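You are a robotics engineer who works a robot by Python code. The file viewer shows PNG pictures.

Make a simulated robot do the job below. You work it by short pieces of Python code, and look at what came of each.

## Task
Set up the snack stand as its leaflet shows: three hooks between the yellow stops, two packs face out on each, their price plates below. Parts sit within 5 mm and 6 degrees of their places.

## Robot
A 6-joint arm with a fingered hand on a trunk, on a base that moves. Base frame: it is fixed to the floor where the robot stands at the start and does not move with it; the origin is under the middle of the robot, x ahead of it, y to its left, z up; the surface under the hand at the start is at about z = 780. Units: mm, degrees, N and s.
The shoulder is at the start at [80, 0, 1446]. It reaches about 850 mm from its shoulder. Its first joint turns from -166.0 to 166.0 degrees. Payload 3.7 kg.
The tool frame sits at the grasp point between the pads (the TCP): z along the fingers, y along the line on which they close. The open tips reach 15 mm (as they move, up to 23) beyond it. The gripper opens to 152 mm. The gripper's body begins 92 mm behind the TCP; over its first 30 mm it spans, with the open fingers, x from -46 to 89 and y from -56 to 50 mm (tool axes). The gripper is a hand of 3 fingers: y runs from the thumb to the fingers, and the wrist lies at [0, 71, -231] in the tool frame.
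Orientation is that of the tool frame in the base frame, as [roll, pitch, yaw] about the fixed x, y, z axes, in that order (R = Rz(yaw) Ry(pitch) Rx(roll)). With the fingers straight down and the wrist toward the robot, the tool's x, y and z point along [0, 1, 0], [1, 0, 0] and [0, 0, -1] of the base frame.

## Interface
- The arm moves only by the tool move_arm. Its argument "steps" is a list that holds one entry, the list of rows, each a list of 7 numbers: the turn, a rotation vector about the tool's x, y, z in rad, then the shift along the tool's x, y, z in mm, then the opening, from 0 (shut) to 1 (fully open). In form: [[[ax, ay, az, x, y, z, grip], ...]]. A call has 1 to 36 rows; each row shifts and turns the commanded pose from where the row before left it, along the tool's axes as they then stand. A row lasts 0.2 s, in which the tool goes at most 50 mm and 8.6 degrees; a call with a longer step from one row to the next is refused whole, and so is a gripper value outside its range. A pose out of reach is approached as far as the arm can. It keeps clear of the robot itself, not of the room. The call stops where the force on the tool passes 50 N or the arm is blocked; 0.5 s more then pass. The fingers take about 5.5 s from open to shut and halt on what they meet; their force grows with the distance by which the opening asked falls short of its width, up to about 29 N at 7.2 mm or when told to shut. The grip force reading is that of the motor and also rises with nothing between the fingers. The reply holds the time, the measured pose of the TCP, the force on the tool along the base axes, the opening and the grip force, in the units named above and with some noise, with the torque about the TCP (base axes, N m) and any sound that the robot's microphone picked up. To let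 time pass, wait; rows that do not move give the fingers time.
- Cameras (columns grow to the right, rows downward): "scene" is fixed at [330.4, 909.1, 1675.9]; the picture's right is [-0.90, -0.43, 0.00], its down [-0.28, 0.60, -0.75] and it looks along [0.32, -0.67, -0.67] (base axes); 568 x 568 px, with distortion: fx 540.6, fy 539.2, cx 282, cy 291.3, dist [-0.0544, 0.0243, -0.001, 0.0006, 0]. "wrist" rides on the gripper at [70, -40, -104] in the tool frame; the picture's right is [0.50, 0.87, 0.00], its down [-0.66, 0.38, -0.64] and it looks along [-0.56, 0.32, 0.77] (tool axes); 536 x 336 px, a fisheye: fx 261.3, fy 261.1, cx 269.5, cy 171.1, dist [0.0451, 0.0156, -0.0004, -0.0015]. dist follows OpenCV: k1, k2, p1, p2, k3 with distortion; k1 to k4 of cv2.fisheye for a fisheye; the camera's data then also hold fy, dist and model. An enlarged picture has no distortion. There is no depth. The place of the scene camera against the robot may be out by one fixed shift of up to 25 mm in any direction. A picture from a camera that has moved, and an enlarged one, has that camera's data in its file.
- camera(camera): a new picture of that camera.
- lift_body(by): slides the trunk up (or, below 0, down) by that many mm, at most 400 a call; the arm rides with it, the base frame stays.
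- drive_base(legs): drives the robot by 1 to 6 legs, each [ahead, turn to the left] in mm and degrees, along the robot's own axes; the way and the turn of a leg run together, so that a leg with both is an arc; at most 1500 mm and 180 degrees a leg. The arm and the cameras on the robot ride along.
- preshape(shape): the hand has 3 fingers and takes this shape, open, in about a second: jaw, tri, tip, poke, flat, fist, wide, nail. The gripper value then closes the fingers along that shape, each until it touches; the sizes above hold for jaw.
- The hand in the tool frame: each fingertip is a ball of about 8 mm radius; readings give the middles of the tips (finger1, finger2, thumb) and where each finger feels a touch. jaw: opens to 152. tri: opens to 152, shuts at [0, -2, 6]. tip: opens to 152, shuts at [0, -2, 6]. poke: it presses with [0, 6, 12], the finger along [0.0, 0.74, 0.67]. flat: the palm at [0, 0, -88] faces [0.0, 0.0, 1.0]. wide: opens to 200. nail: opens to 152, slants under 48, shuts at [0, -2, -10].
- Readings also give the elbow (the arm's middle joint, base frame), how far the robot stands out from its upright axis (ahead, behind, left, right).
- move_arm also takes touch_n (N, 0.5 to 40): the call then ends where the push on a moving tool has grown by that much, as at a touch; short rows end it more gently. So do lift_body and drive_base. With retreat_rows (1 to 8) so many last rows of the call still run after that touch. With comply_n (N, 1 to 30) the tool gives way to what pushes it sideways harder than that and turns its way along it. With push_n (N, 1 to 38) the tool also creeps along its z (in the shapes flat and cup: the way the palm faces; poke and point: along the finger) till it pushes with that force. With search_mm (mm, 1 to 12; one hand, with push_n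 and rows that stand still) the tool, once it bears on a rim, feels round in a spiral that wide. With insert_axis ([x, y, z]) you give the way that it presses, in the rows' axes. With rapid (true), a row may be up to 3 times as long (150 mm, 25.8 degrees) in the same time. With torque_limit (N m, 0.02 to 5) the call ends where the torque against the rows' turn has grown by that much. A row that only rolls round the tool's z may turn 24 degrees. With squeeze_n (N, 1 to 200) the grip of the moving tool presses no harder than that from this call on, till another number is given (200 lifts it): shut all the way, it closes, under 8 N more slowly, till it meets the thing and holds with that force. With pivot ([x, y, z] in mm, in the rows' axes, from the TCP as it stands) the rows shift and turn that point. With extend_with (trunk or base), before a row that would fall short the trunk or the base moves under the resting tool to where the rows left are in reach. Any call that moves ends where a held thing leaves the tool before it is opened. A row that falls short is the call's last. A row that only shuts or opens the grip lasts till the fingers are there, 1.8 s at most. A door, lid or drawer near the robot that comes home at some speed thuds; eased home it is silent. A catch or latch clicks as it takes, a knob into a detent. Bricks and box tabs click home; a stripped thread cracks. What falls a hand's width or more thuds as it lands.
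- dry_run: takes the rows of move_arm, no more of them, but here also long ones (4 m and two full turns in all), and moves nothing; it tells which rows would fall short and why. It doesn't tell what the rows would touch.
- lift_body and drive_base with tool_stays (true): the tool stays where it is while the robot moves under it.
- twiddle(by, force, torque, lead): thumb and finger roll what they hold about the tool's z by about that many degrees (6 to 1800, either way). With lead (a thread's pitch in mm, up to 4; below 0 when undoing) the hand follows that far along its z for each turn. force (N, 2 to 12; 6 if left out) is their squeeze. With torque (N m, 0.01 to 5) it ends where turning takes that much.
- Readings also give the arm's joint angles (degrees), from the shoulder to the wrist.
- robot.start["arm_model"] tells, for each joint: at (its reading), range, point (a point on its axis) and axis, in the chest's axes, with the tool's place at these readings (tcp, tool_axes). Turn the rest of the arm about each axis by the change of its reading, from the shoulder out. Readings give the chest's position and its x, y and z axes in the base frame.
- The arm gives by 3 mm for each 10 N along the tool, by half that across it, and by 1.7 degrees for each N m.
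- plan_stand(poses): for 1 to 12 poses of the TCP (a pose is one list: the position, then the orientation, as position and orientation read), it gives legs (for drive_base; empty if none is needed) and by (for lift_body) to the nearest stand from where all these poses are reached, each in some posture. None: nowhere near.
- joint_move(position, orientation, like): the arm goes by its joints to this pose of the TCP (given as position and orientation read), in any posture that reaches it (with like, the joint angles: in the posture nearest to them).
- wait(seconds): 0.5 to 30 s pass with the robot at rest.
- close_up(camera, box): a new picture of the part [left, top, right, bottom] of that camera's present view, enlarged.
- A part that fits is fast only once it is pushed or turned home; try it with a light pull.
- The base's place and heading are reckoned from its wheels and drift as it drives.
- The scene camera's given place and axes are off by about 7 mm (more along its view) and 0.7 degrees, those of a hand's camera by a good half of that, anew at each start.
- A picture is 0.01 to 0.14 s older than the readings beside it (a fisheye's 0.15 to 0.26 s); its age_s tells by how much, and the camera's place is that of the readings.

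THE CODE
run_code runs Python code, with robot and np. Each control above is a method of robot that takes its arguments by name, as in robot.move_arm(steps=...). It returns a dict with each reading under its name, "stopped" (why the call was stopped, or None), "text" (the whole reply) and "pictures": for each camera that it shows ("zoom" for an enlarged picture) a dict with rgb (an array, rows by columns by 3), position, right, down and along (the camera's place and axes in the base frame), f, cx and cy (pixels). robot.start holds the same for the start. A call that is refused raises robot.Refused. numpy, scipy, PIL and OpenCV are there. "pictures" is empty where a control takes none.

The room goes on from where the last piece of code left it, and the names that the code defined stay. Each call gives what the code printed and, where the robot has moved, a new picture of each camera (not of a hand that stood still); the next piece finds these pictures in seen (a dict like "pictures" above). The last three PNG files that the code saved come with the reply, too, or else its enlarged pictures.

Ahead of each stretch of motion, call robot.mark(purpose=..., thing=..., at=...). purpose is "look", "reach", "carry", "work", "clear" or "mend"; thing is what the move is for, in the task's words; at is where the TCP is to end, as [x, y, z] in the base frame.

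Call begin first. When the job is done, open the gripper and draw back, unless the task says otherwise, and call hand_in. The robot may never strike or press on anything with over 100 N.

Request:
begin()

```text
The code runs in /workdir/runs/start0.
time_s: 0.0
position: [536.5, 45.3, 923.4]
orientation: [180.0, 0.1, 90.0]
force: [0.4, -0.7, 0.4]
wrist_torque: [-0.01, 0.04, 0.0]
grip_width: 151.8
grasp_force: 0.1
shape: jaw
fingertips: [[73.7, 42.2, 6.3], [-73.3, 41.8, 6.3], [-0.2, -83.8, 6.0]]
joint angles: [-5.0, 50.1, 0.0, 25.2, 3.6, -115.2, 5.4]
elbow: [364.2, 23.4, 1254.8]
trunk travel left (down, up): [-806.0, 34.0]
robot x, y, heading: [-0.4, -1.5, 0.1]
stands out: [660.0, 268.0, 304.0, 304.0]
chest position: [0.5, 0.9, 1444.8]
chest axes: [[1.0, 0.0, 0.0], [0.0, 1.0, 0.0], [0.0, 0.0, 1.0]]
at 0 s; pictures: scene, wrist
```

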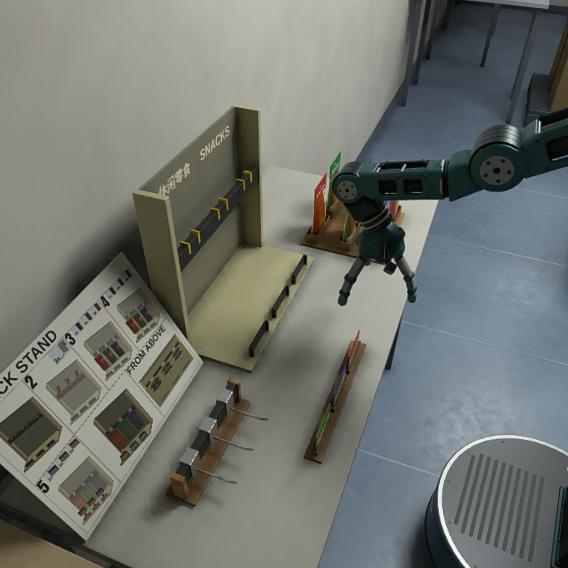

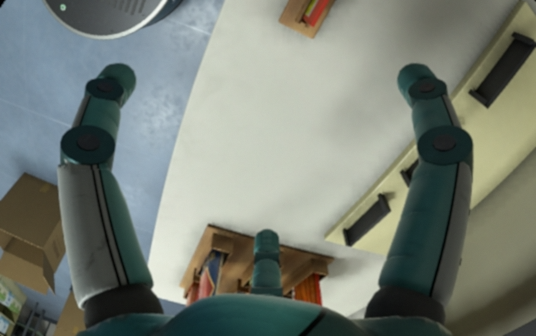

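```python
import json
from PIL import Image
print({k:(v if k not in('pictures','text') else None) for k,v in robot.start.items()})
for k,v in robot.start['pictures'].items():
    print(k,{a:b for a,b in v.items() if a!='rgb'})
def cu(cam,box,name=None):
    r=robot.close_up(camera=cam,box=box)
    p=r['pictures']['zoom']
    if name: Image.fromarray(p['rgb']).save(name)
    return p
p=cu('scene',[0,250,210,550],'a.png'); print(p['rgb'].shape,{a:b for a,b in p.items() if a!='rgb'})
p=cu('scene',[70,260,190,380],'b.png')
p=cu('scene',[80,350,200,470],'c.png')
```

```text
{'stopped': None, 'text': None, 'time_s': 0.0, 'position': [536.5, 45.3, 923.4], 'orientation': [180.0, 0.1, 90.0], 'force': [0.4, -0.7, 0.4], 'wrist_torque': [-0.01, 0.04, 0.0], 'grip_width': 151.8, 'grasp_force': 0.1, 'shape': 'jaw', 'fingertips': [[73.7, 42.2, 6.3], [-73.3, 41.8, 6.3], [-0.2, -83.8, 6.0]], 'joint angles': [-5.0, 50.1, 0.0, 25.2, 3.6, -115.2, 5.4], 'elbow': [364.2, 23.4, 1254.8], 'trunk travel left (down, up)': [-806.0, 34.0], 'robot x, y, heading': [-0.4, -1.5, 0.1], 'stands out': [660.0, 268.0, 304.0, 304.0], 'chest position': [0.5, 0.9, 1444.8], 'chest axes': [[1.0, 0.0, 0.0], [0.0, 1.0, 0.0], [0.0, 0.0, 1.0]], 'pictures': None, 'arm_model': {'at': [-5.05, 50.08, 0.0, 25.24, 3.58, -115.17, 5.4], 'range': [[-164.0, 164.0], [-66.0, 124.0], [0.0, 0.0], [2.0, 147.0], [-164.0, 164.0], [-115.0, 55.0], [-172.0, 172.0]], 'point': [[79.9, 0.0, 98.3], [79.9, 0.0, 0.1], [158.2, 6.9, -65.6], [363.1, 25.0, -192.0], [434.9, 31.3, -247.2], [606.4, 46.5, -292.3], [561.4, 46.5, -345.9]], 'axis': [[0.0, 0.0, -1.0], [0.088, -0.9961, 0.0], [0.0, 0.0, 0.0], [0.088, -0.9961, 0.0], [0.9636, 0.0851, -0.2534], [0.0721, -0.9956, -0.0604], [-0.6428, 0.0, -0.7661]], 'slides': [False, False, False, False, False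, False, False], 'tcp': [535.7, 46.5, -522.9], 'tool_axes': [[0.0, 1.0, -0.0001], [1.0, 0.0, 0.0], [0.0, -0.0001, -1.0]]}}
scene {'position': array([ 330.4,  909.1, 1675.9]), 'right': array([-0.9038, -0.428 ,  0.    ]), 'down': array([-0.2848,  0.6013, -0.7465]), 'along': array([ 0.3195, -0.6747, -0.6654]), 'f': 540.6, 'cx': 282.0, 'cy': 291.3, 'fy': 539.2, 'dist': array([-0.0544,  0.0243, -0.001 ,  0.0006,  0.    ]), 'model': 'radial', 'age_s': 0.084}
wrist {'position': array([ 495.2,  118. , 1027.5]), 'right': array([8.658e-01, 5.003e-01, 2.000e-04]), 'down': array([ 0.3826, -0.6625,  0.644 ]), 'along': array([ 0.3223, -0.5575, -0.7651]), 'f': 261.3, 'cx': 269.5, 'cy': 171.1, 'fy': 261.1, 'dist': array([ 0.0451,  0.0156, -0.0004, -0.0015]), 'model': 'fisheye', 'age_s': 0.235}
(568, 568, 3) {'position': array([ 330.4,  909.1, 1675.9]), 'right': array([-0.9038, -0.428 ,  0.    ]), 'down': array([-0.2848,  0.6013, -0.7465]), 'along': array([ 0.3195, -0.6747, -0.6654]), 'f': 997.7, 'cx': 551.6, 'cy': 77.0, 'age_s': 0.084}
at 0 s; pictures: a.png, b.png, c.png
```

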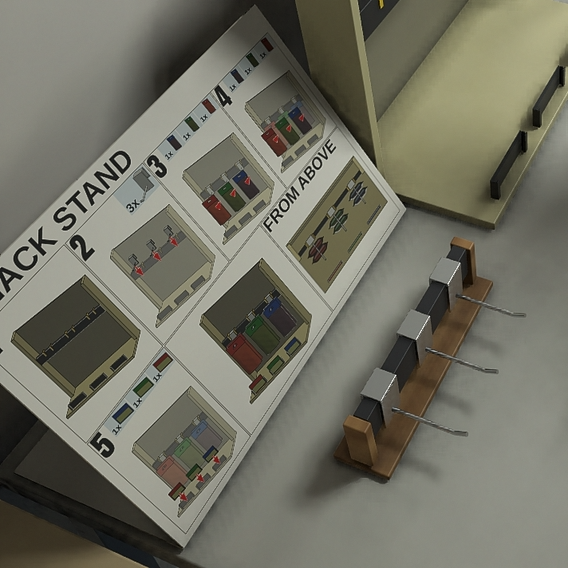

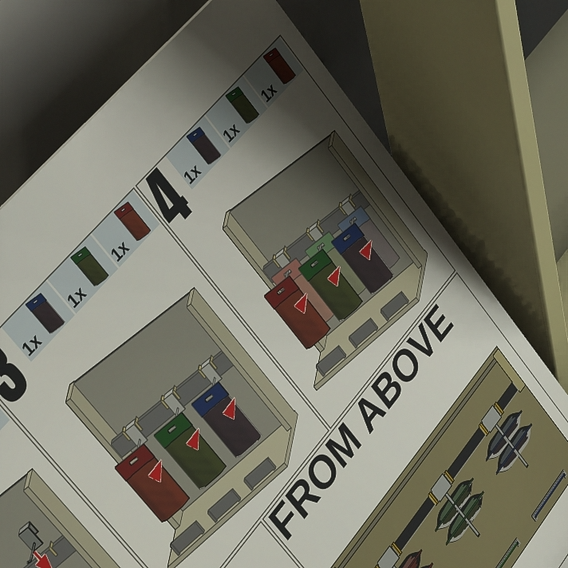

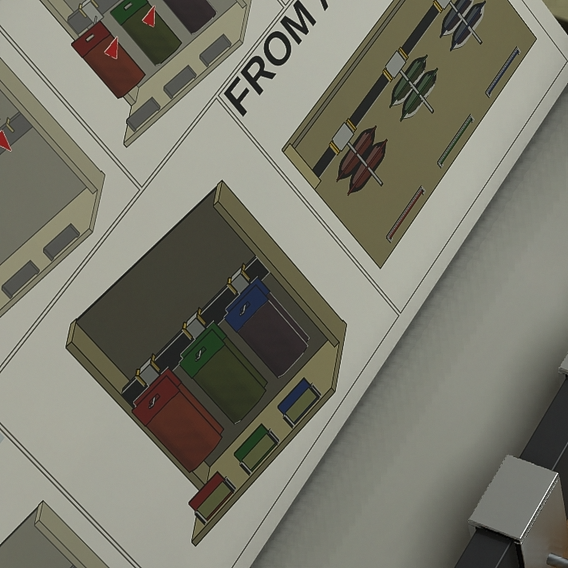

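```python
p=cu('scene',[135,325,200,400],'a.png')
p=cu('scene',[30,430,130,530],'b.png')
p=cu('scene',[25,335,115,425],'c.png')
```

```text
at 0 s; pictures: a.png, b.png, c.png
```

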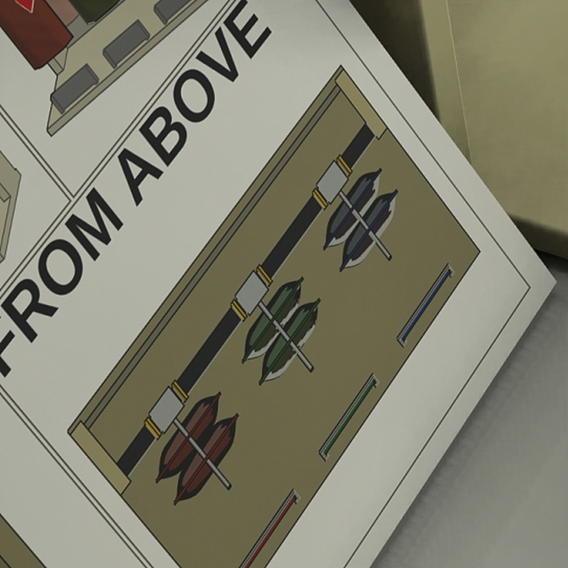

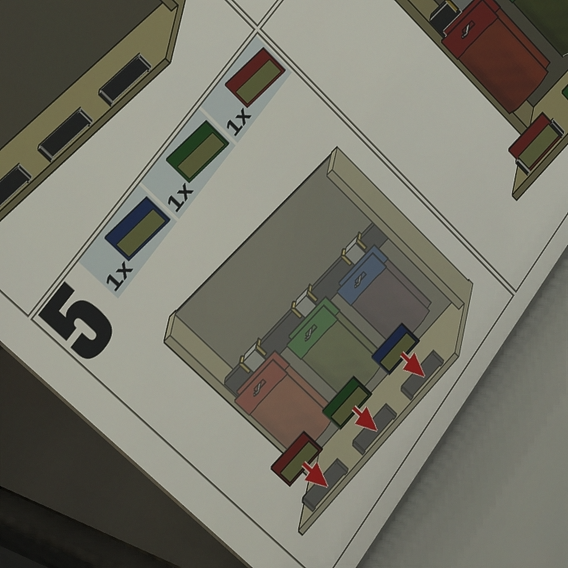

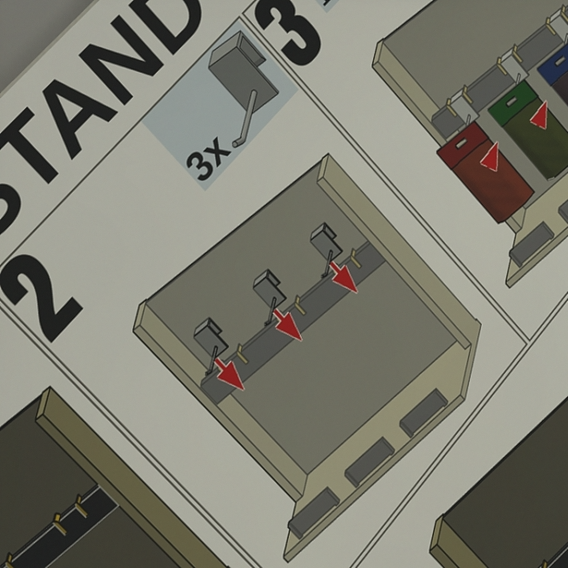

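```python
p=cu('scene',[150,370,290,510],'a.png')
p=cu('scene',[270,320,420,470],'b.png')
p=cu('scene',[290,140,420,270],'c.png')
```

```text
at 0 s; pictures: a.png, b.png, c.png
```

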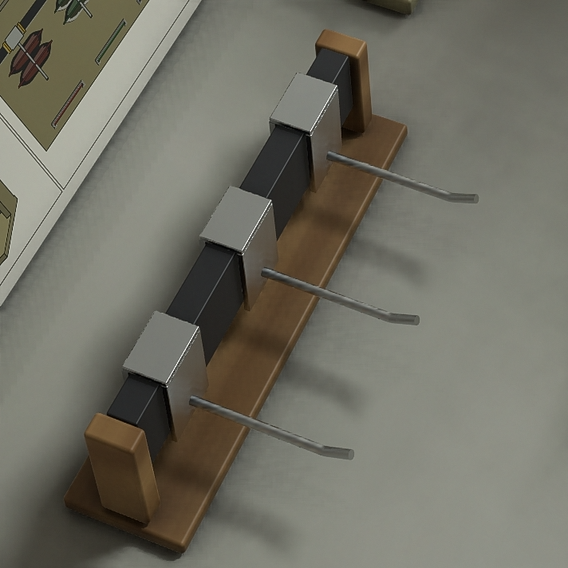

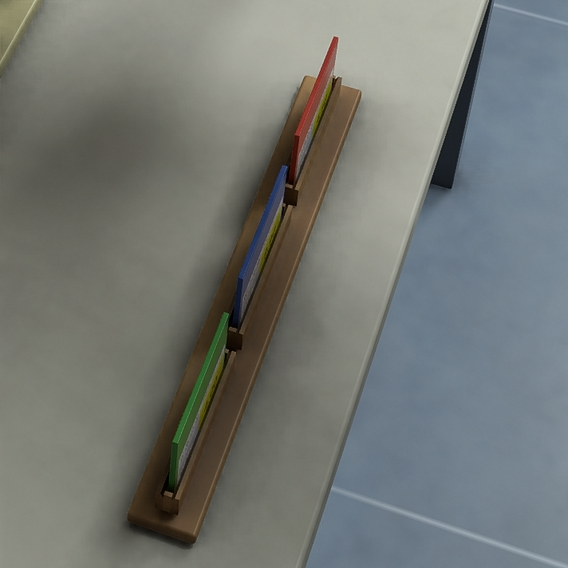

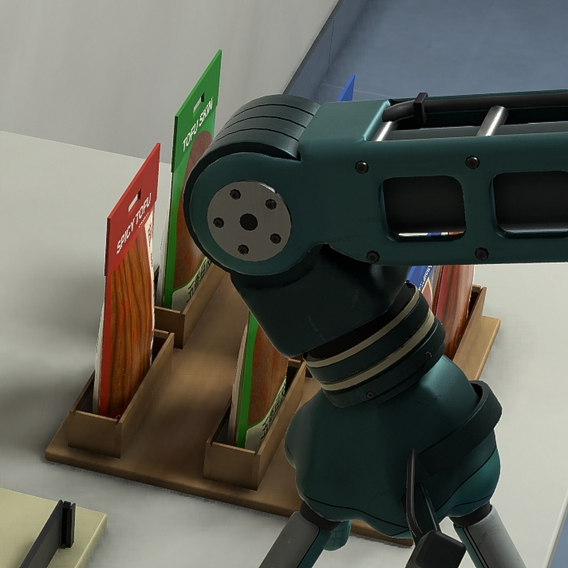

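```python
p=cu('scene',[100,90,390,380],'a.png')
p=cu('scene',[165,155,275,275],'b.png')
p=cu('scene',[215,245,345,375],'c.png')
```

```text
at 0 s; pictures: a.png, b.png, c.png
```

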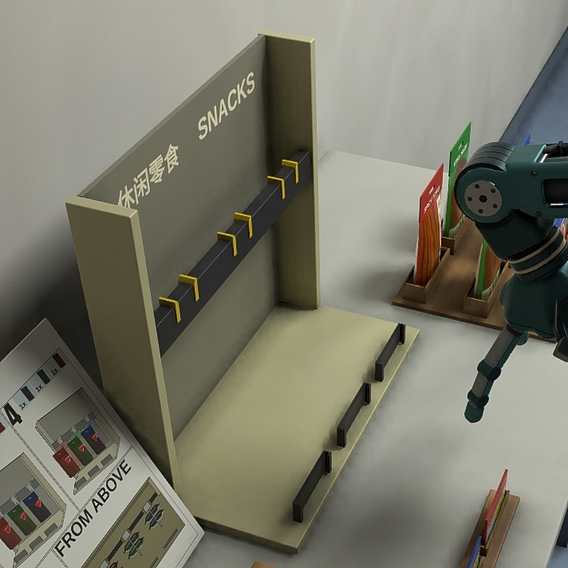

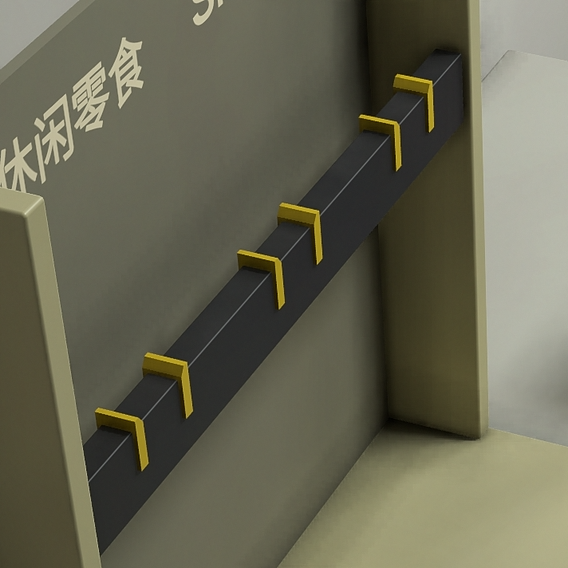

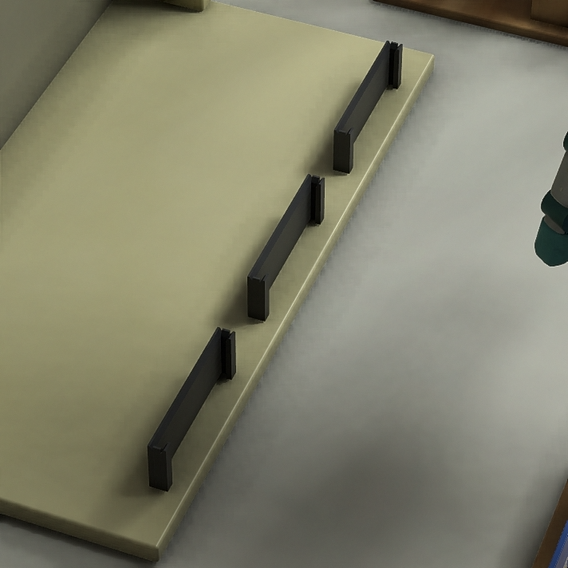

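```python
import cv2, pickle
from PIL import ImageDraw
from scipy.spatial.transform import Rotation as Rot, Slerp
from scipy.optimize import least_squares
np.set_printoptions(precision=2,suppress=True,linewidth=150)
def camR(p):
    M=np.array([p['right'],p['down'],p['along']],float).T
    u,s,vt=np.linalg.svd(M); return u@vt
def Kof(p): return np.array([[p['f'],0,p['cx']],[0,p.get('fy',p['f']),p['cy']],[0,0,1.]])
def ray_c(p,uv):
    uv=np.array(uv,float).reshape(-1,1,2); K=Kof(p); m=p.get('model')
    if m=='fisheye':
        d=(uv.reshape(-1,2)-K[:2,2])/[K[0,0],K[1,1]]; td=np.linalg.norm(d,axis=1); t=td.copy(); k=p['dist']
        for i in range(30): t=td/(1+k[0]*t**2+k[1]*t**4+k[2]*t**6+k[3]*t**8)
        return np.c_[d/np.maximum(td,1e-9)[:,None]*np.sin(t)[:,None],np.cos(t)]
    elif m: n=cv2.undistortPoints(uv,K,np.array(p['dist'],float)).reshape(-1,2)
    else: n=(uv.reshape(-1,2)-K[:2,2])/[K[0,0],K[1,1]]
    r=np.c_[n,np.ones(len(n))]; return r/np.linalg.norm(r,axis=1)[:,None]
def ray(p,uv): return (camR(p)@ray_c(p,uv).T).T
def proj_c(p,c):
    c=np.array(c,float).reshape(-1,3);K=Kof(p); m=p.get('model')
    if m=='fisheye':
        r=np.hypot(c[:,0],c[:,1]); t=np.arctan2(r,c[:,2]); k=p['dist']; td=t*(1+k[0]*t**2+k[1]*t**4+k[2]*t**6+k[3]*t**8)
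        n=c[:,:2]/np.maximum(r,1e-9)[:,None]*td[:,None]; return n*[K[0,0],K[1,1]]+K[:2,2]
    elif m: return cv2.projectPoints(c,np.zeros(3),np.zeros(3),K,np.array(p['dist'],float))[0].reshape(-1,2)
    return c[:,:2]/c[:,2:]*[K[0,0],K[1,1]]+K[:2,2]
def proj(p,X): return proj_c(p,(np.array(X,float).reshape(-1,3)-p['position'])@camR(p))
def onz(p,uv,z):
    r=ray(p,uv); return p['position']+r*((z-p['position'][2])/r[:,2])[:,None]
def onplane(p,uv,P0,n):
    r=ray(p,uv); n=np.array(n,float); return p['position']+r*(((np.array(P0)-p['position'])@n)/(r@n))[:,None]
def tri(obs):
    A=np.zeros((3,3));b=np.zeros(3);L=[]
    for p,uv in obs:
        d=ray(p,uv)[0];M=np.eye(3)-np.outer(d,d);A+=M;b+=M@p['position'];L.append((M,p['position']))
    X=np.linalg.solve(A,b); return X,[float(np.linalg.norm(M@(X-o))) for M,o in L]
def show(p,name,box=None,S=1000,pts=None,lines=None,grid=True,gamma=1.0):
    im=p['rgb']; H,W=im.shape[:2]
    if gamma!=1: im=(255*(im/255.)**gamma).astype(np.uint8)
    if box is None: box=[0,0,W,H]
    l,t,r,b=box; s=S/max(r-l,b-t)
    M=np.array([[s,0,-l*s],[0,s,-t*s]],float)
    o=cv2.warpAffine(im,M,(int((r-l)*s),int((b-t)*s)),flags=cv2.INTER_CUBIC)
    I=Image.fromarray(o); d=ImageDraw.Draw(I)
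    if grid:
        st=50 if max(r-l,b-t)>300 else (20 if max(r-l,b-t)>120 else 10)
        xs=range(int(np.ceil(l/st)*st),int(r),st); ys=range(int(np.ceil(t/st)*st),int(b),st)
        for x in xs: d.text(((x-l)*s+2,0),str(x),fill=(255,255,0))
        for y in ys: d.text((0,(y-t)*s+2),str(y),fill=(255,255,0))
        for x in xs:
            for y in ys:
                X,Y=(x-l)*s,(y-t)*s; d.line([X-3,Y,X+3,Y],fill=(0,255,255)); d.line([X,Y-3,X,Y+3],fill=(0,255,255))
    if lines is not None:
        for L in lines:
            L=np.array(L,float); LL=np.vstack([np.linspace(L[i],L[i+1],8) for i in range(len(L)-1)])
            q=(proj(p,LL)-[l,t])*s; d.line([tuple(a) for a in q],fill=(255,0,255))
    if pts is not None:
        for q in (proj(p,pts)-[l,t])*s: d.ellipse([q[0]-3,q[1]-3,q[0]+3,q[1]+3],outline=(255,0,0))
    I.save(name)
def Rof(o): return Rot.from_euler('xyz',o,degrees=True).as_matrix()
S0=robot.start['pictures']['scene'];W0=robot.start['pictures']['wrist']
for n,uv in dict(standFL=(251,372),standFR=(314,262),hookrack_FL=(194,506),hookrack_FR=(251,403),hookrack_BL=(166,495),plate_FL=(321,464),plate_FR=(366,346),packs_BL=(301,245),tab1=(319,567),tab2=(437,205)).items():
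    print(n,onz(S0,uv,780))
P=np.array(robot.start['position']);R=Rof(robot.start['orientation'])
tips=P+np.array(robot.start['fingertips'])@R.T
Z={}
Z['hand0']=cu('scene',[325,215,425,315]); show(Z['hand0'],'a.png',pts=tips)
show(W0,'b.png',pts=tips)
```

```text
standFL [[709.27 263.76 780.  ]]
standFR [[ 734.   -141.52  780.  ]]
hookrack_FL [[658.4  573.19 780.  ]]
hookrack_FR [[671.41 335.77 780.  ]]
hookrack_BL [[713.82 577.27 780.  ]]
plate_FL [[490.72 402.97 780.  ]]
plate_FR [[511.53  87.04 780.  ]]
packs_BL [[ 795.58 -195.58  780.  ]]
tab1 [[423.28 575.23 780.  ]]
tab2 [[ 502.75 -560.58  780.  ]]
at 0 s; pictures: a.png, b.png
```

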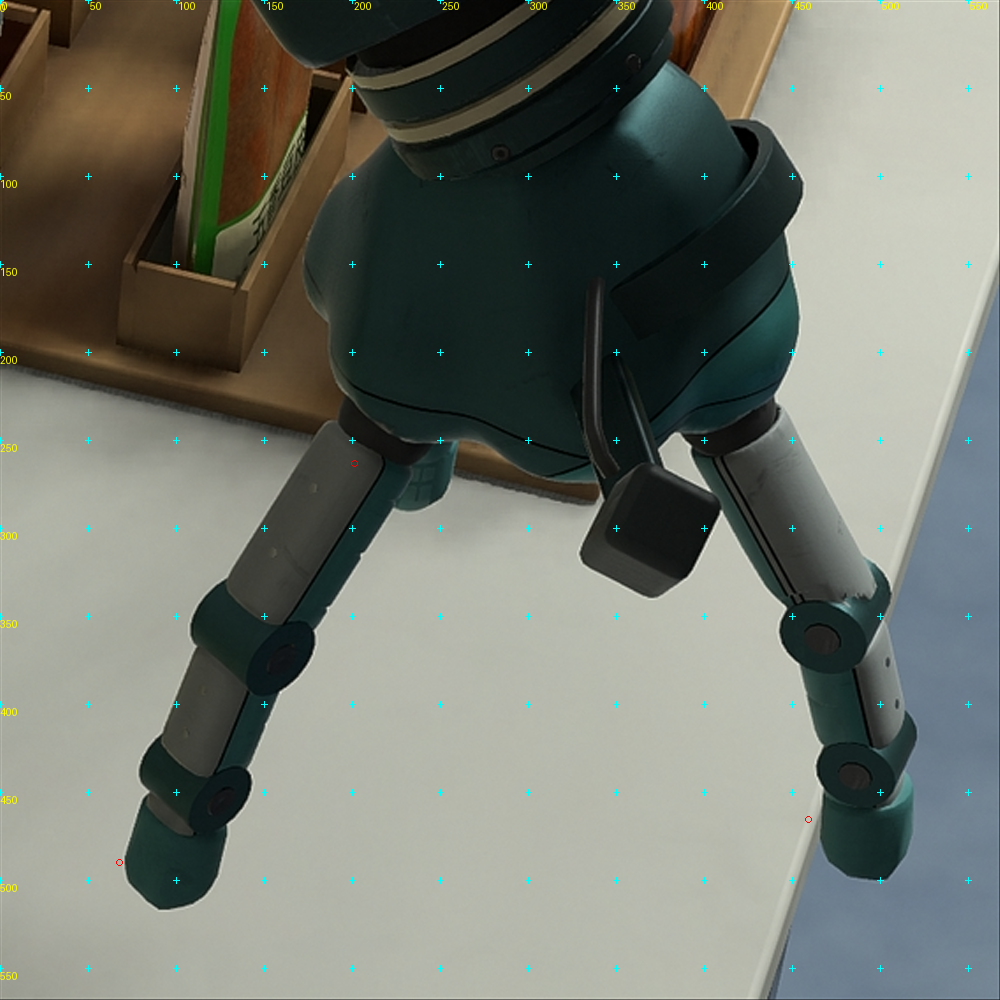

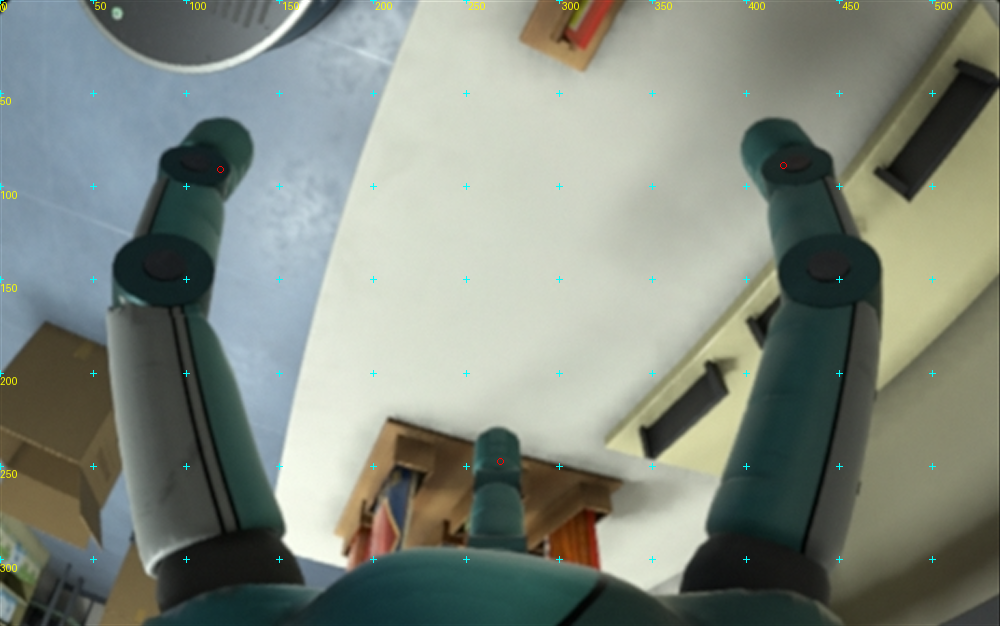

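```python
import time
t=time.time()
Z['w0a']=cu('wrist',[260,0,356,60]); print(time.time()-t, Z['w0a']['rgb'].shape,{a:b for a,b in Z['w0a'].items() if a!='rgb'})
Z['w0b']=cu('wrist',[310,180,420,260]); print({a:b for a,b in Z['w0b'].items() if a!='rgb'})
Z['w0c']=cu('wrist',[440,20,536,120]); print({a:b for a,b in Z['w0c'].items() if a!='rgb'})
show(Z['w0a'],'a.png');show(Z['w0b'],'b.png');show(Z['w0c'],'c.png')
```

```text
1.200392484664917 (536, 536, 3) {'position': array([ 495.2,  118. , 1027.5]), 'right': array([0.87, 0.5 , 0.  ]), 'down': array([ 0.38, -0.66,  0.64]), 'along': array([ 0.32, -0.56, -0.77]), 'f': 1238.9, 'cx': 51.0, 'cy': 1025.8, 'age_s': 0.235}
{'position': array([ 495.2,  118. , 1027.5]), 'right': array([0.87, 0.5 , 0.  ]), 'down': array([ 0.38, -0.66,  0.64]), 'along': array([ 0.32, -0.56, -0.77]), 'f': 1062.2, 'cx': -166.1, 'cy': 42.2, 'age_s': 0.235}
{'position': array([ 495.2,  118. , 1027.5]), 'right': array([0.87, 0.5 , 0.  ]), 'down': array([ 0.38, -0.66,  0.64]), 'along': array([ 0.32, -0.56, -0.77]), 'f': 577.1, 'cx': -434.4, 'cy': 608.1, 'age_s': 0.235}
at 0 s; pictures: a.png, b.png, c.png
```

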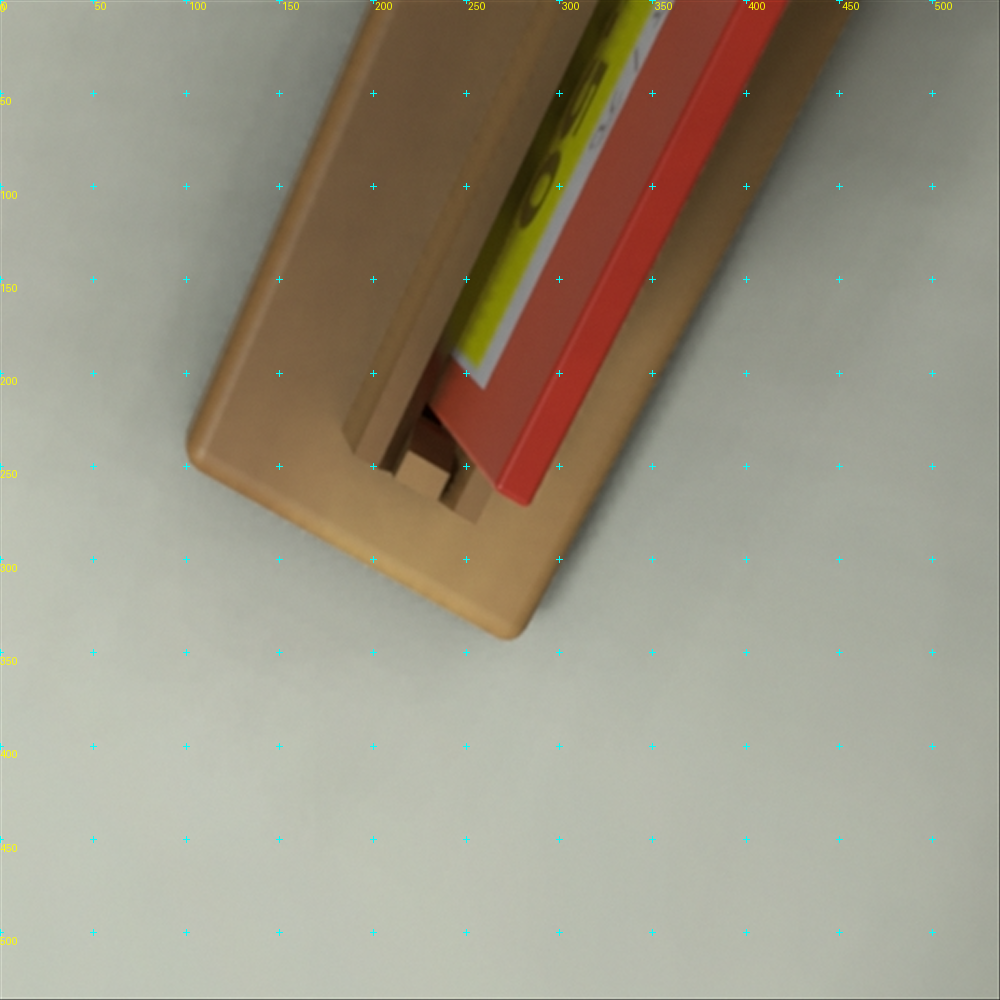

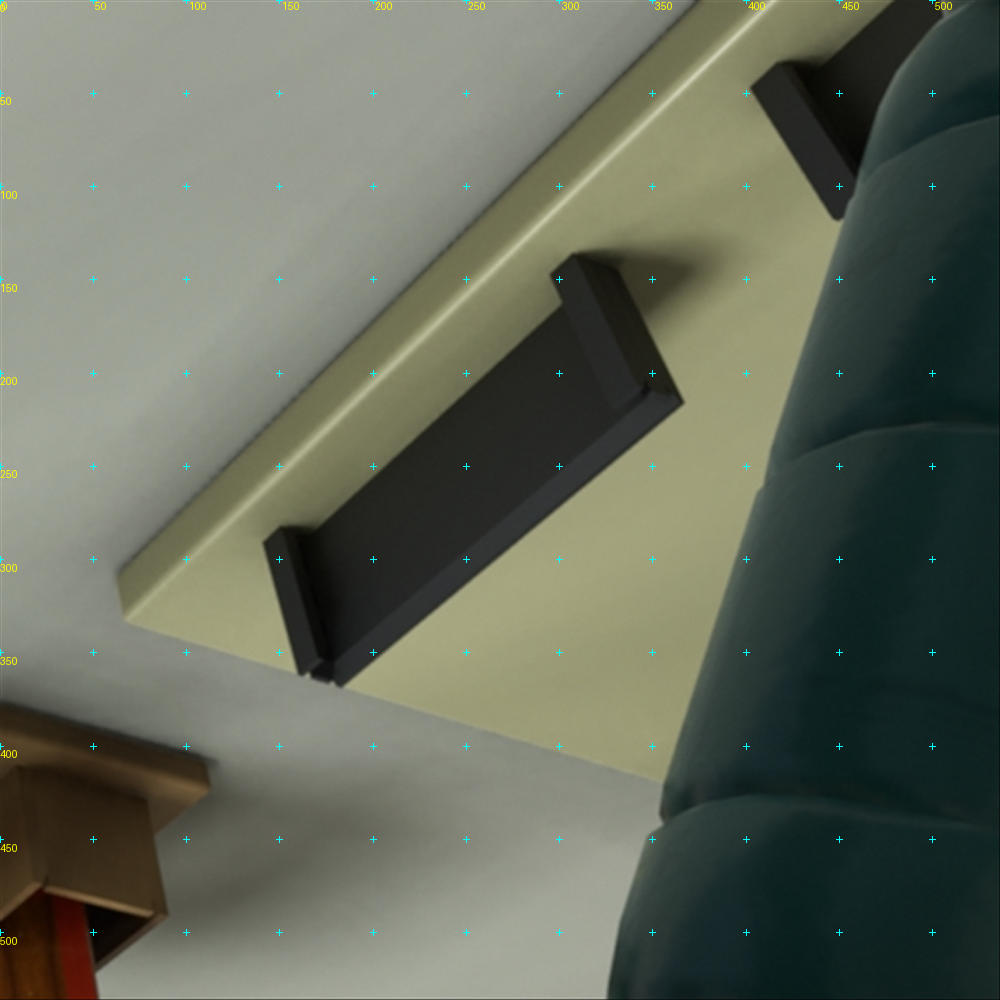

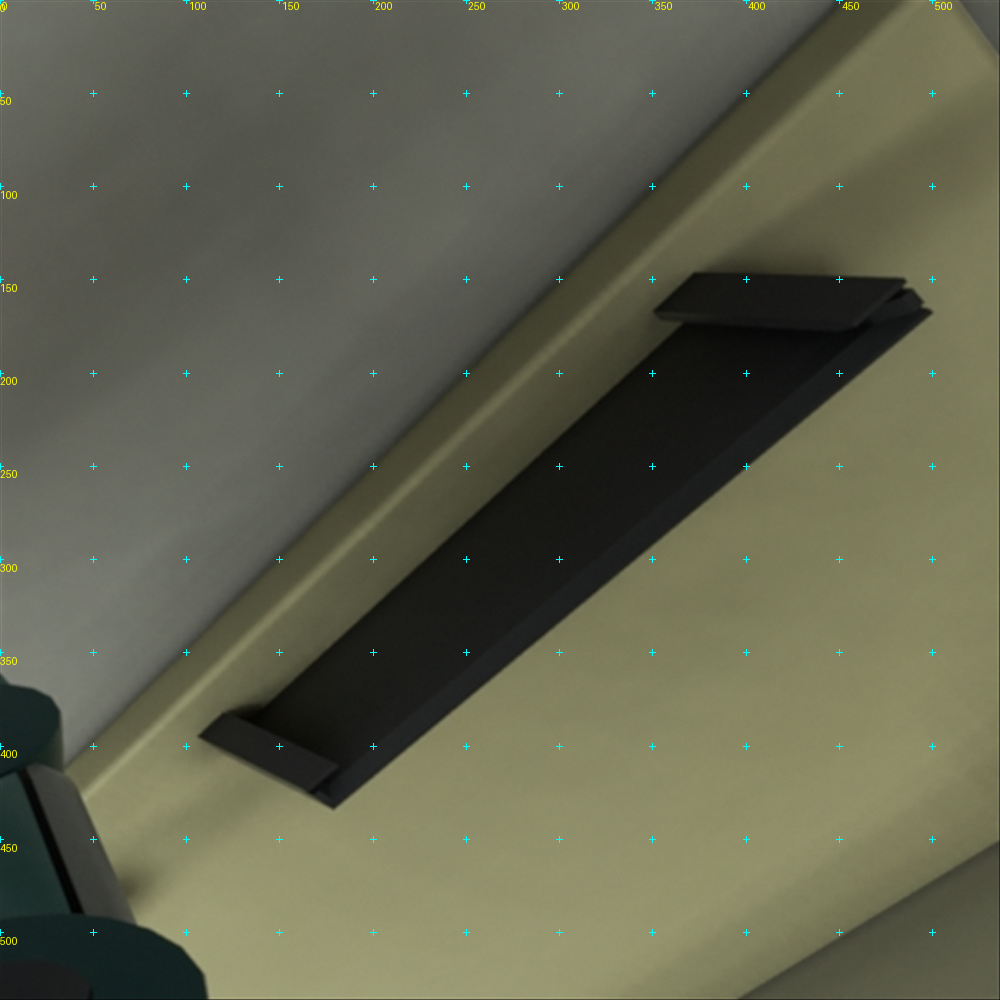

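```python
def show(p,name,box=None,S=1000,pts=None,lines=None,grid=False,gamma=1.0,prj=None):
    prj=prj or proj
    im=p['rgb']; H,W=im.shape[:2]
    if gamma!=1: im=(255*(im/255.)**gamma).astype(np.uint8)
    if box is None: box=[0,0,W,H]
    l,t,r,b=box; s=S/max(r-l,b-t)
    M=np.array([[s,0,-l*s],[0,s,-t*s]],float)
    o=cv2.warpAffine(im,M,(int((r-l)*s),int((b-t)*s)),flags=cv2.INTER_CUBIC)
    I=Image.fromarray(o); d=ImageDraw.Draw(I)
    if grid:
        for X in range(0,I.size[0],100):
            for Y in range(0,I.size[1],100):
                d.line([X-3,Y,X+3,Y],fill=(0,255,255)); d.line([X,Y-3,X,Y+3],fill=(0,255,255))
    if lines is not None:
        for L in lines:
            L=np.array(L,float); LL=np.vstack([np.linspace(L[i],L[i+1],8) for i in range(len(L)-1)])
            if (((LL-p['position'])@p['along'])<5).any(): continue
            q=(prj(p,LL)-[l,t])*s; d.line([tuple(a) for a in q],fill=(255,0,255))
    if pts is not None:
        for q in (prj(p,pts)-[l,t])*s: d.ellipse([q[0]-3,q[1]-3,q[0]+3,q[1]+3],outline=(255,0,0))
    I.save(name)
Z['s_h1']=cu('scene',[225,290,315,380]);Z['s_h2']=cu('scene',[250,225,340,315]);Z['s_p1']=cu('scene',[305,320,395,410])
show(Z['s_h1'],'a.png',gamma=0.6);show(Z['s_h2'],'b.png',gamma=0.6);show(Z['s_p1'],'c.png',gamma=0.8)
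```

```text
at 0 s; pictures: a.png, b.png, c.png
```

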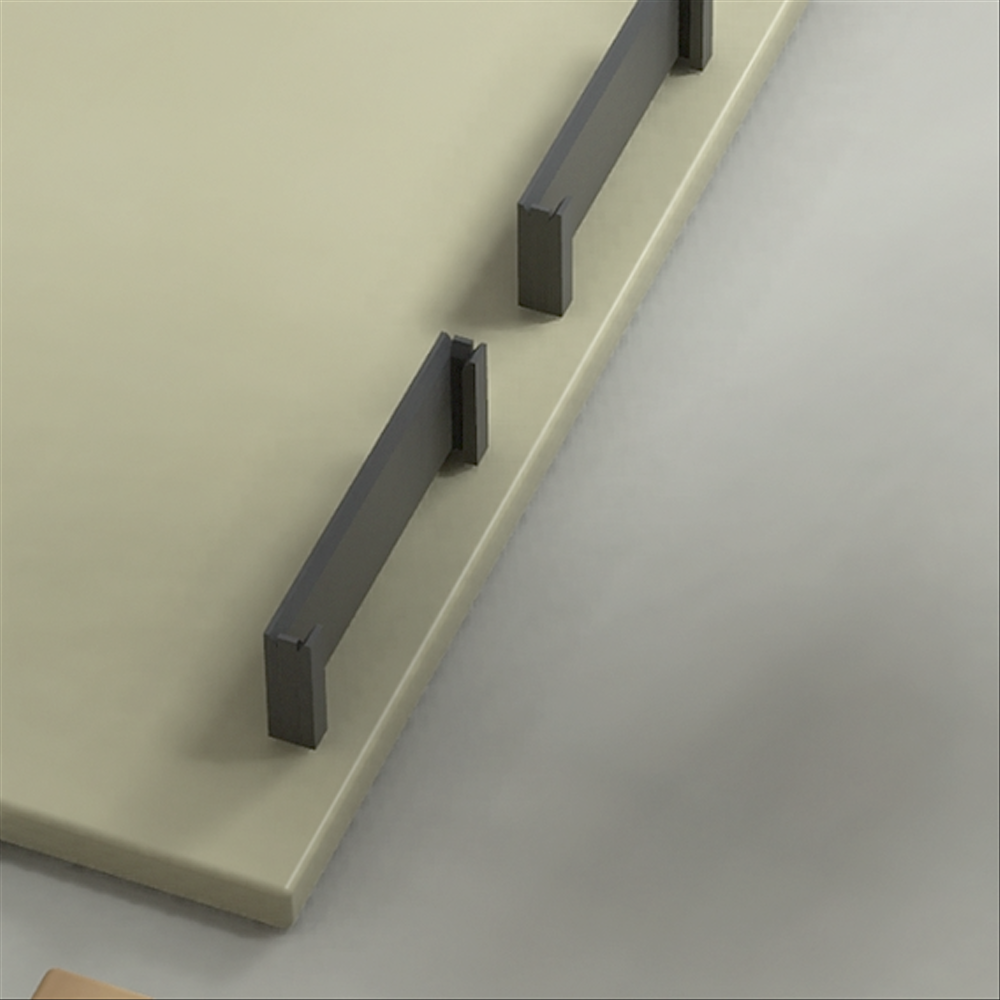

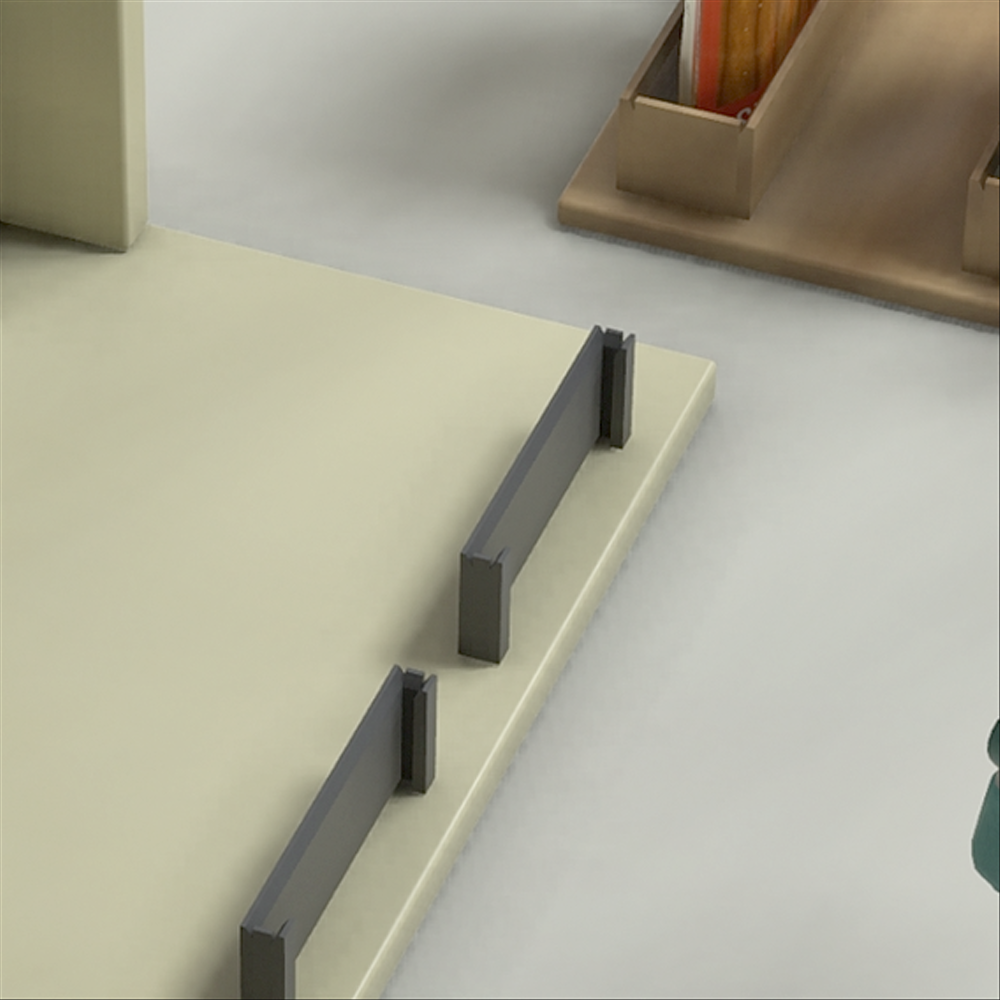

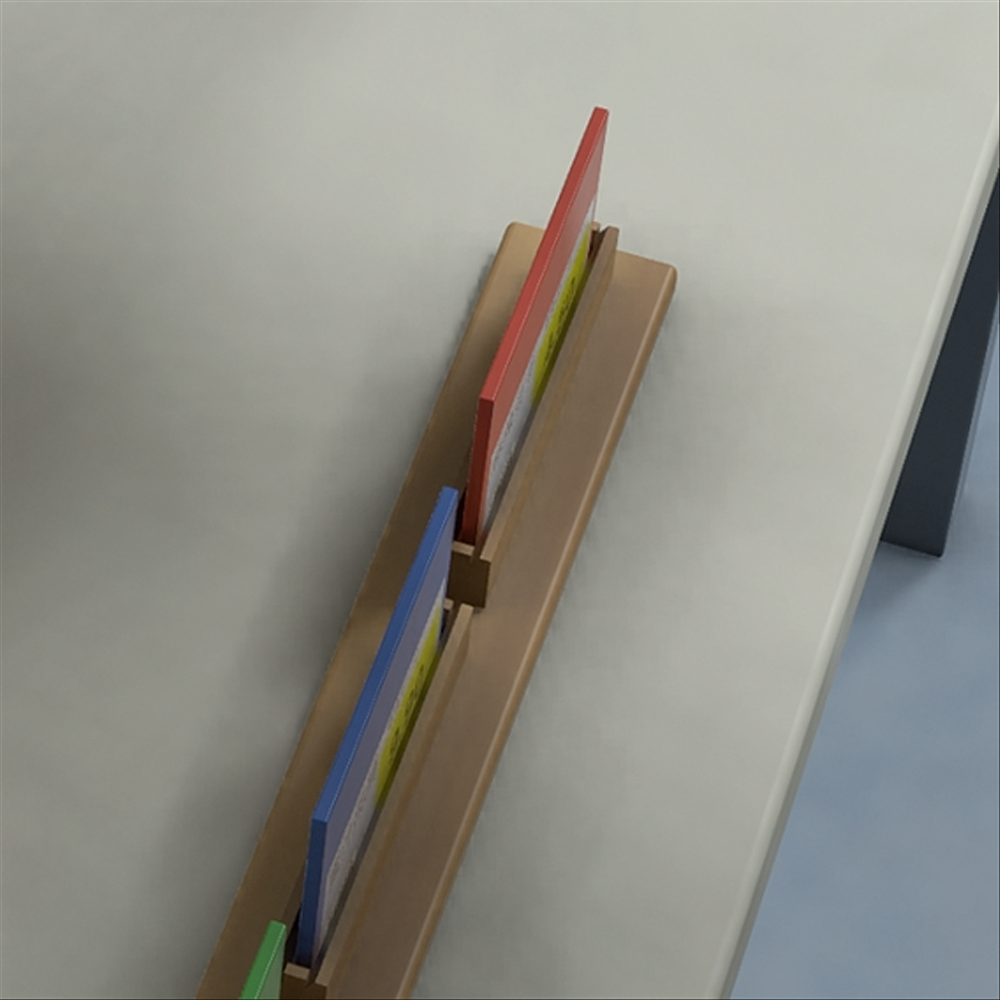

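```python
Z['s_r1']=cu('scene',[125,180,220,275]);Z['s_r2']=cu('scene',[190,155,285,250]);Z['s_r3']=cu('scene',[195,95,290,190])
show(Z['s_r1'],'a.png',gamma=0.7);show(Z['s_r2'],'b.png',gamma=0.7);show(Z['s_r3'],'c.png',gamma=0.8)
```

```text
at 0 s; pictures: a.png, b.png, c.png
```

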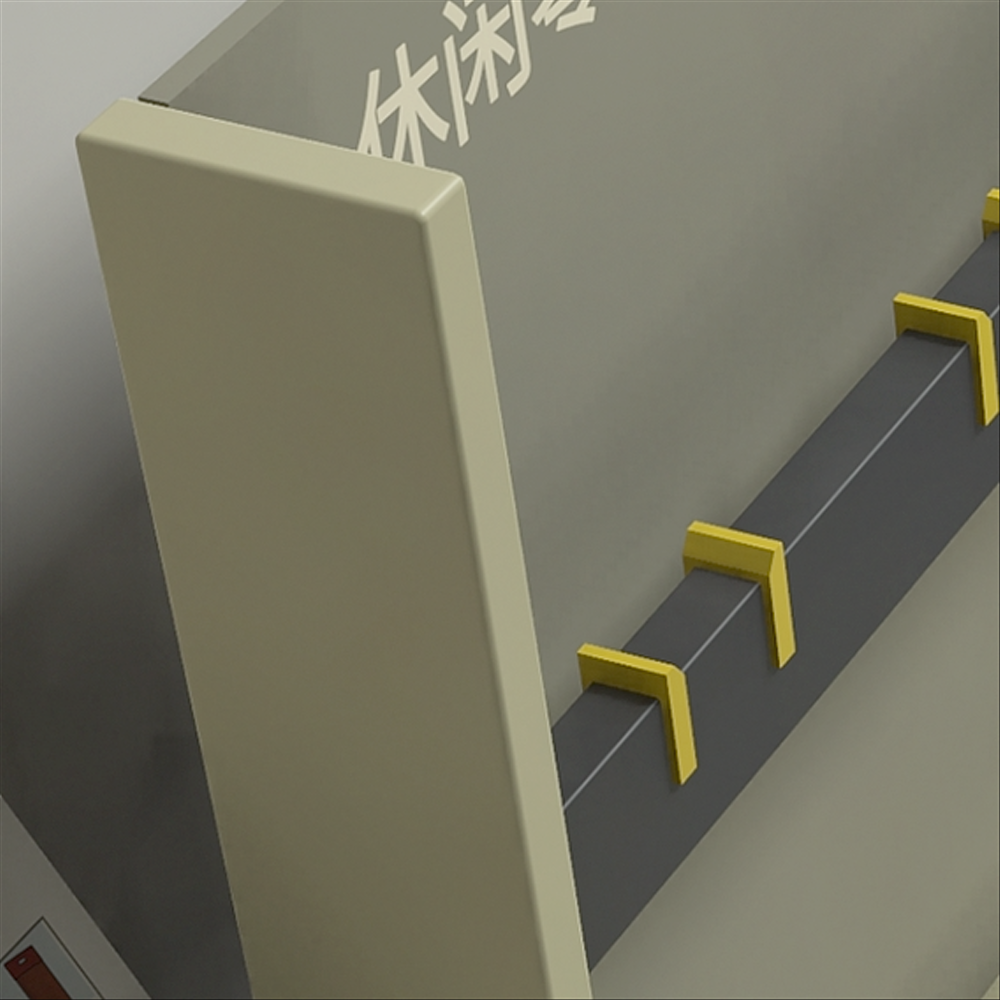

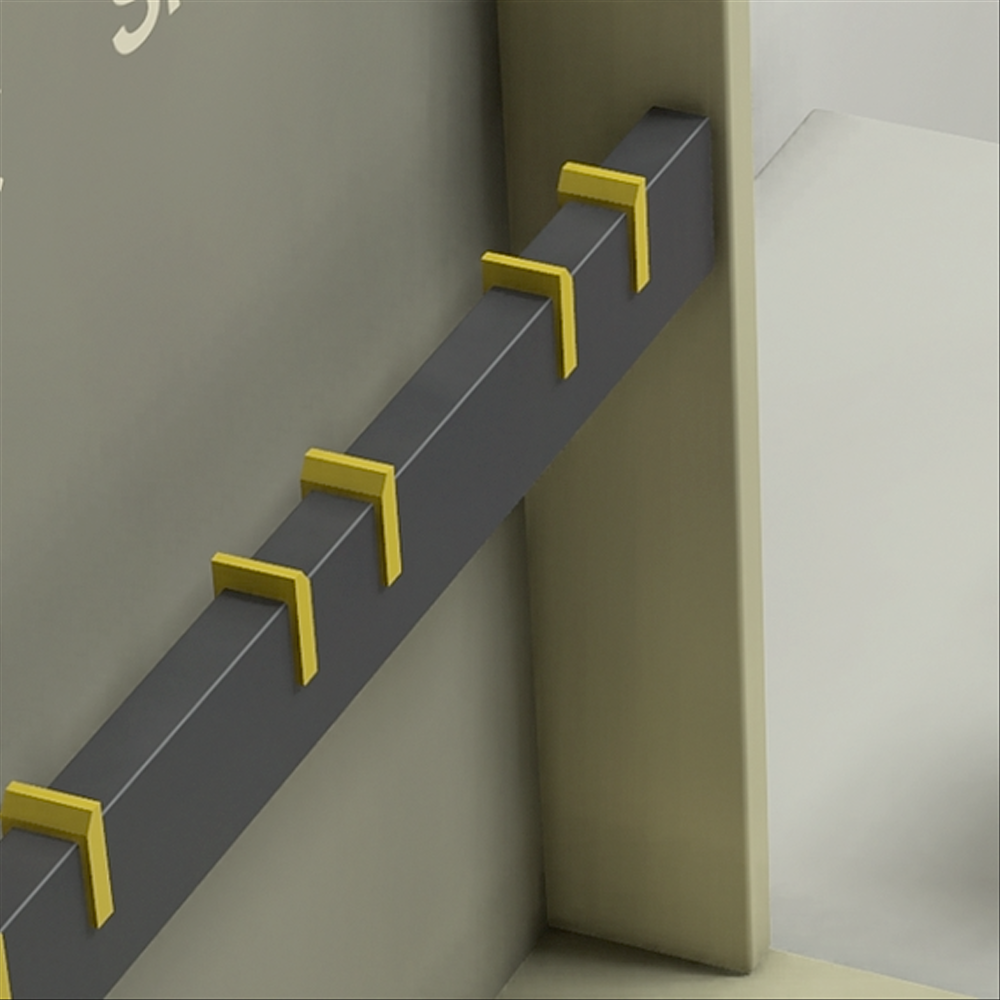

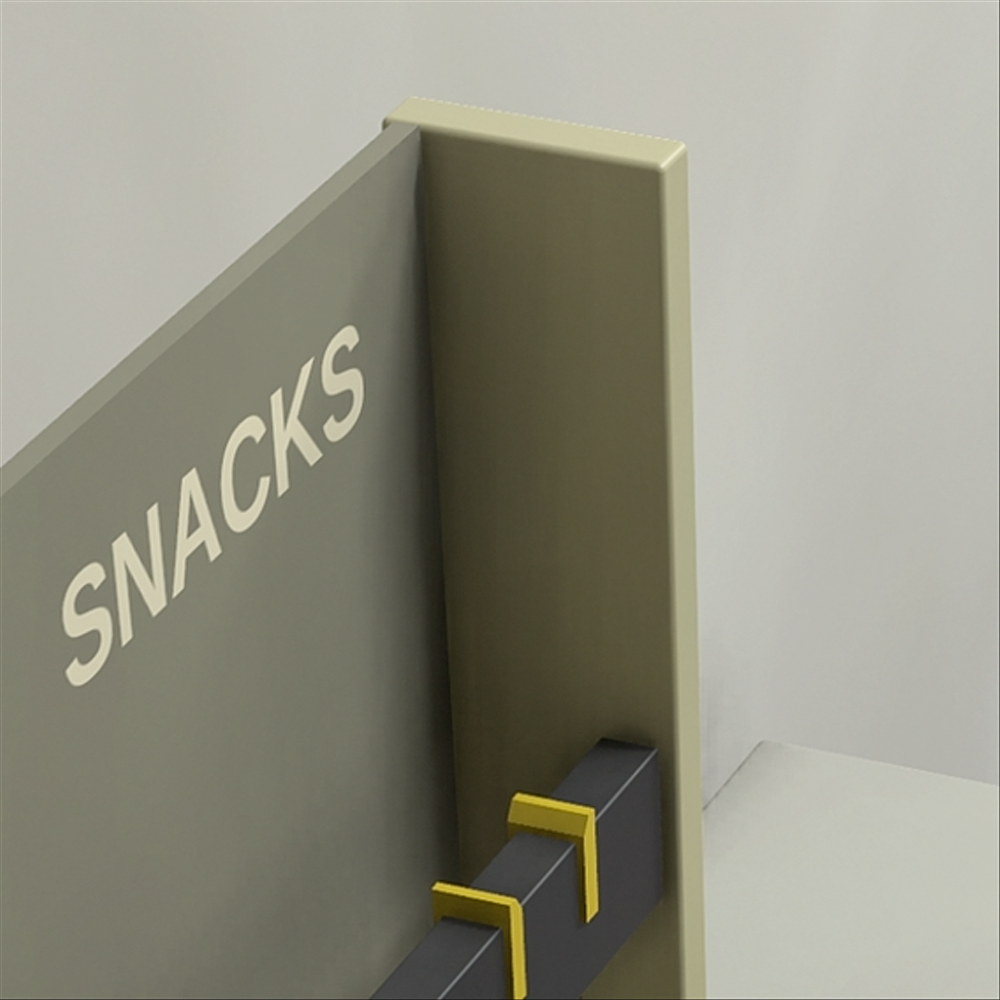

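```python
Z['s_k1']=cu('scene',[158,425,246,513]);Z['s_k2']=cu('scene',[185,370,275,460]);Z['s_p2']=cu('scene',[280,380,370,470])
show(Z['s_k1'],'a.png',gamma=0.7);show(Z['s_k2'],'b.png',gamma=0.7);show(Z['s_p2'],'c.png',gamma=0.8)
```

```text
at 0 s; pictures: a.png, b.png, c.png
```

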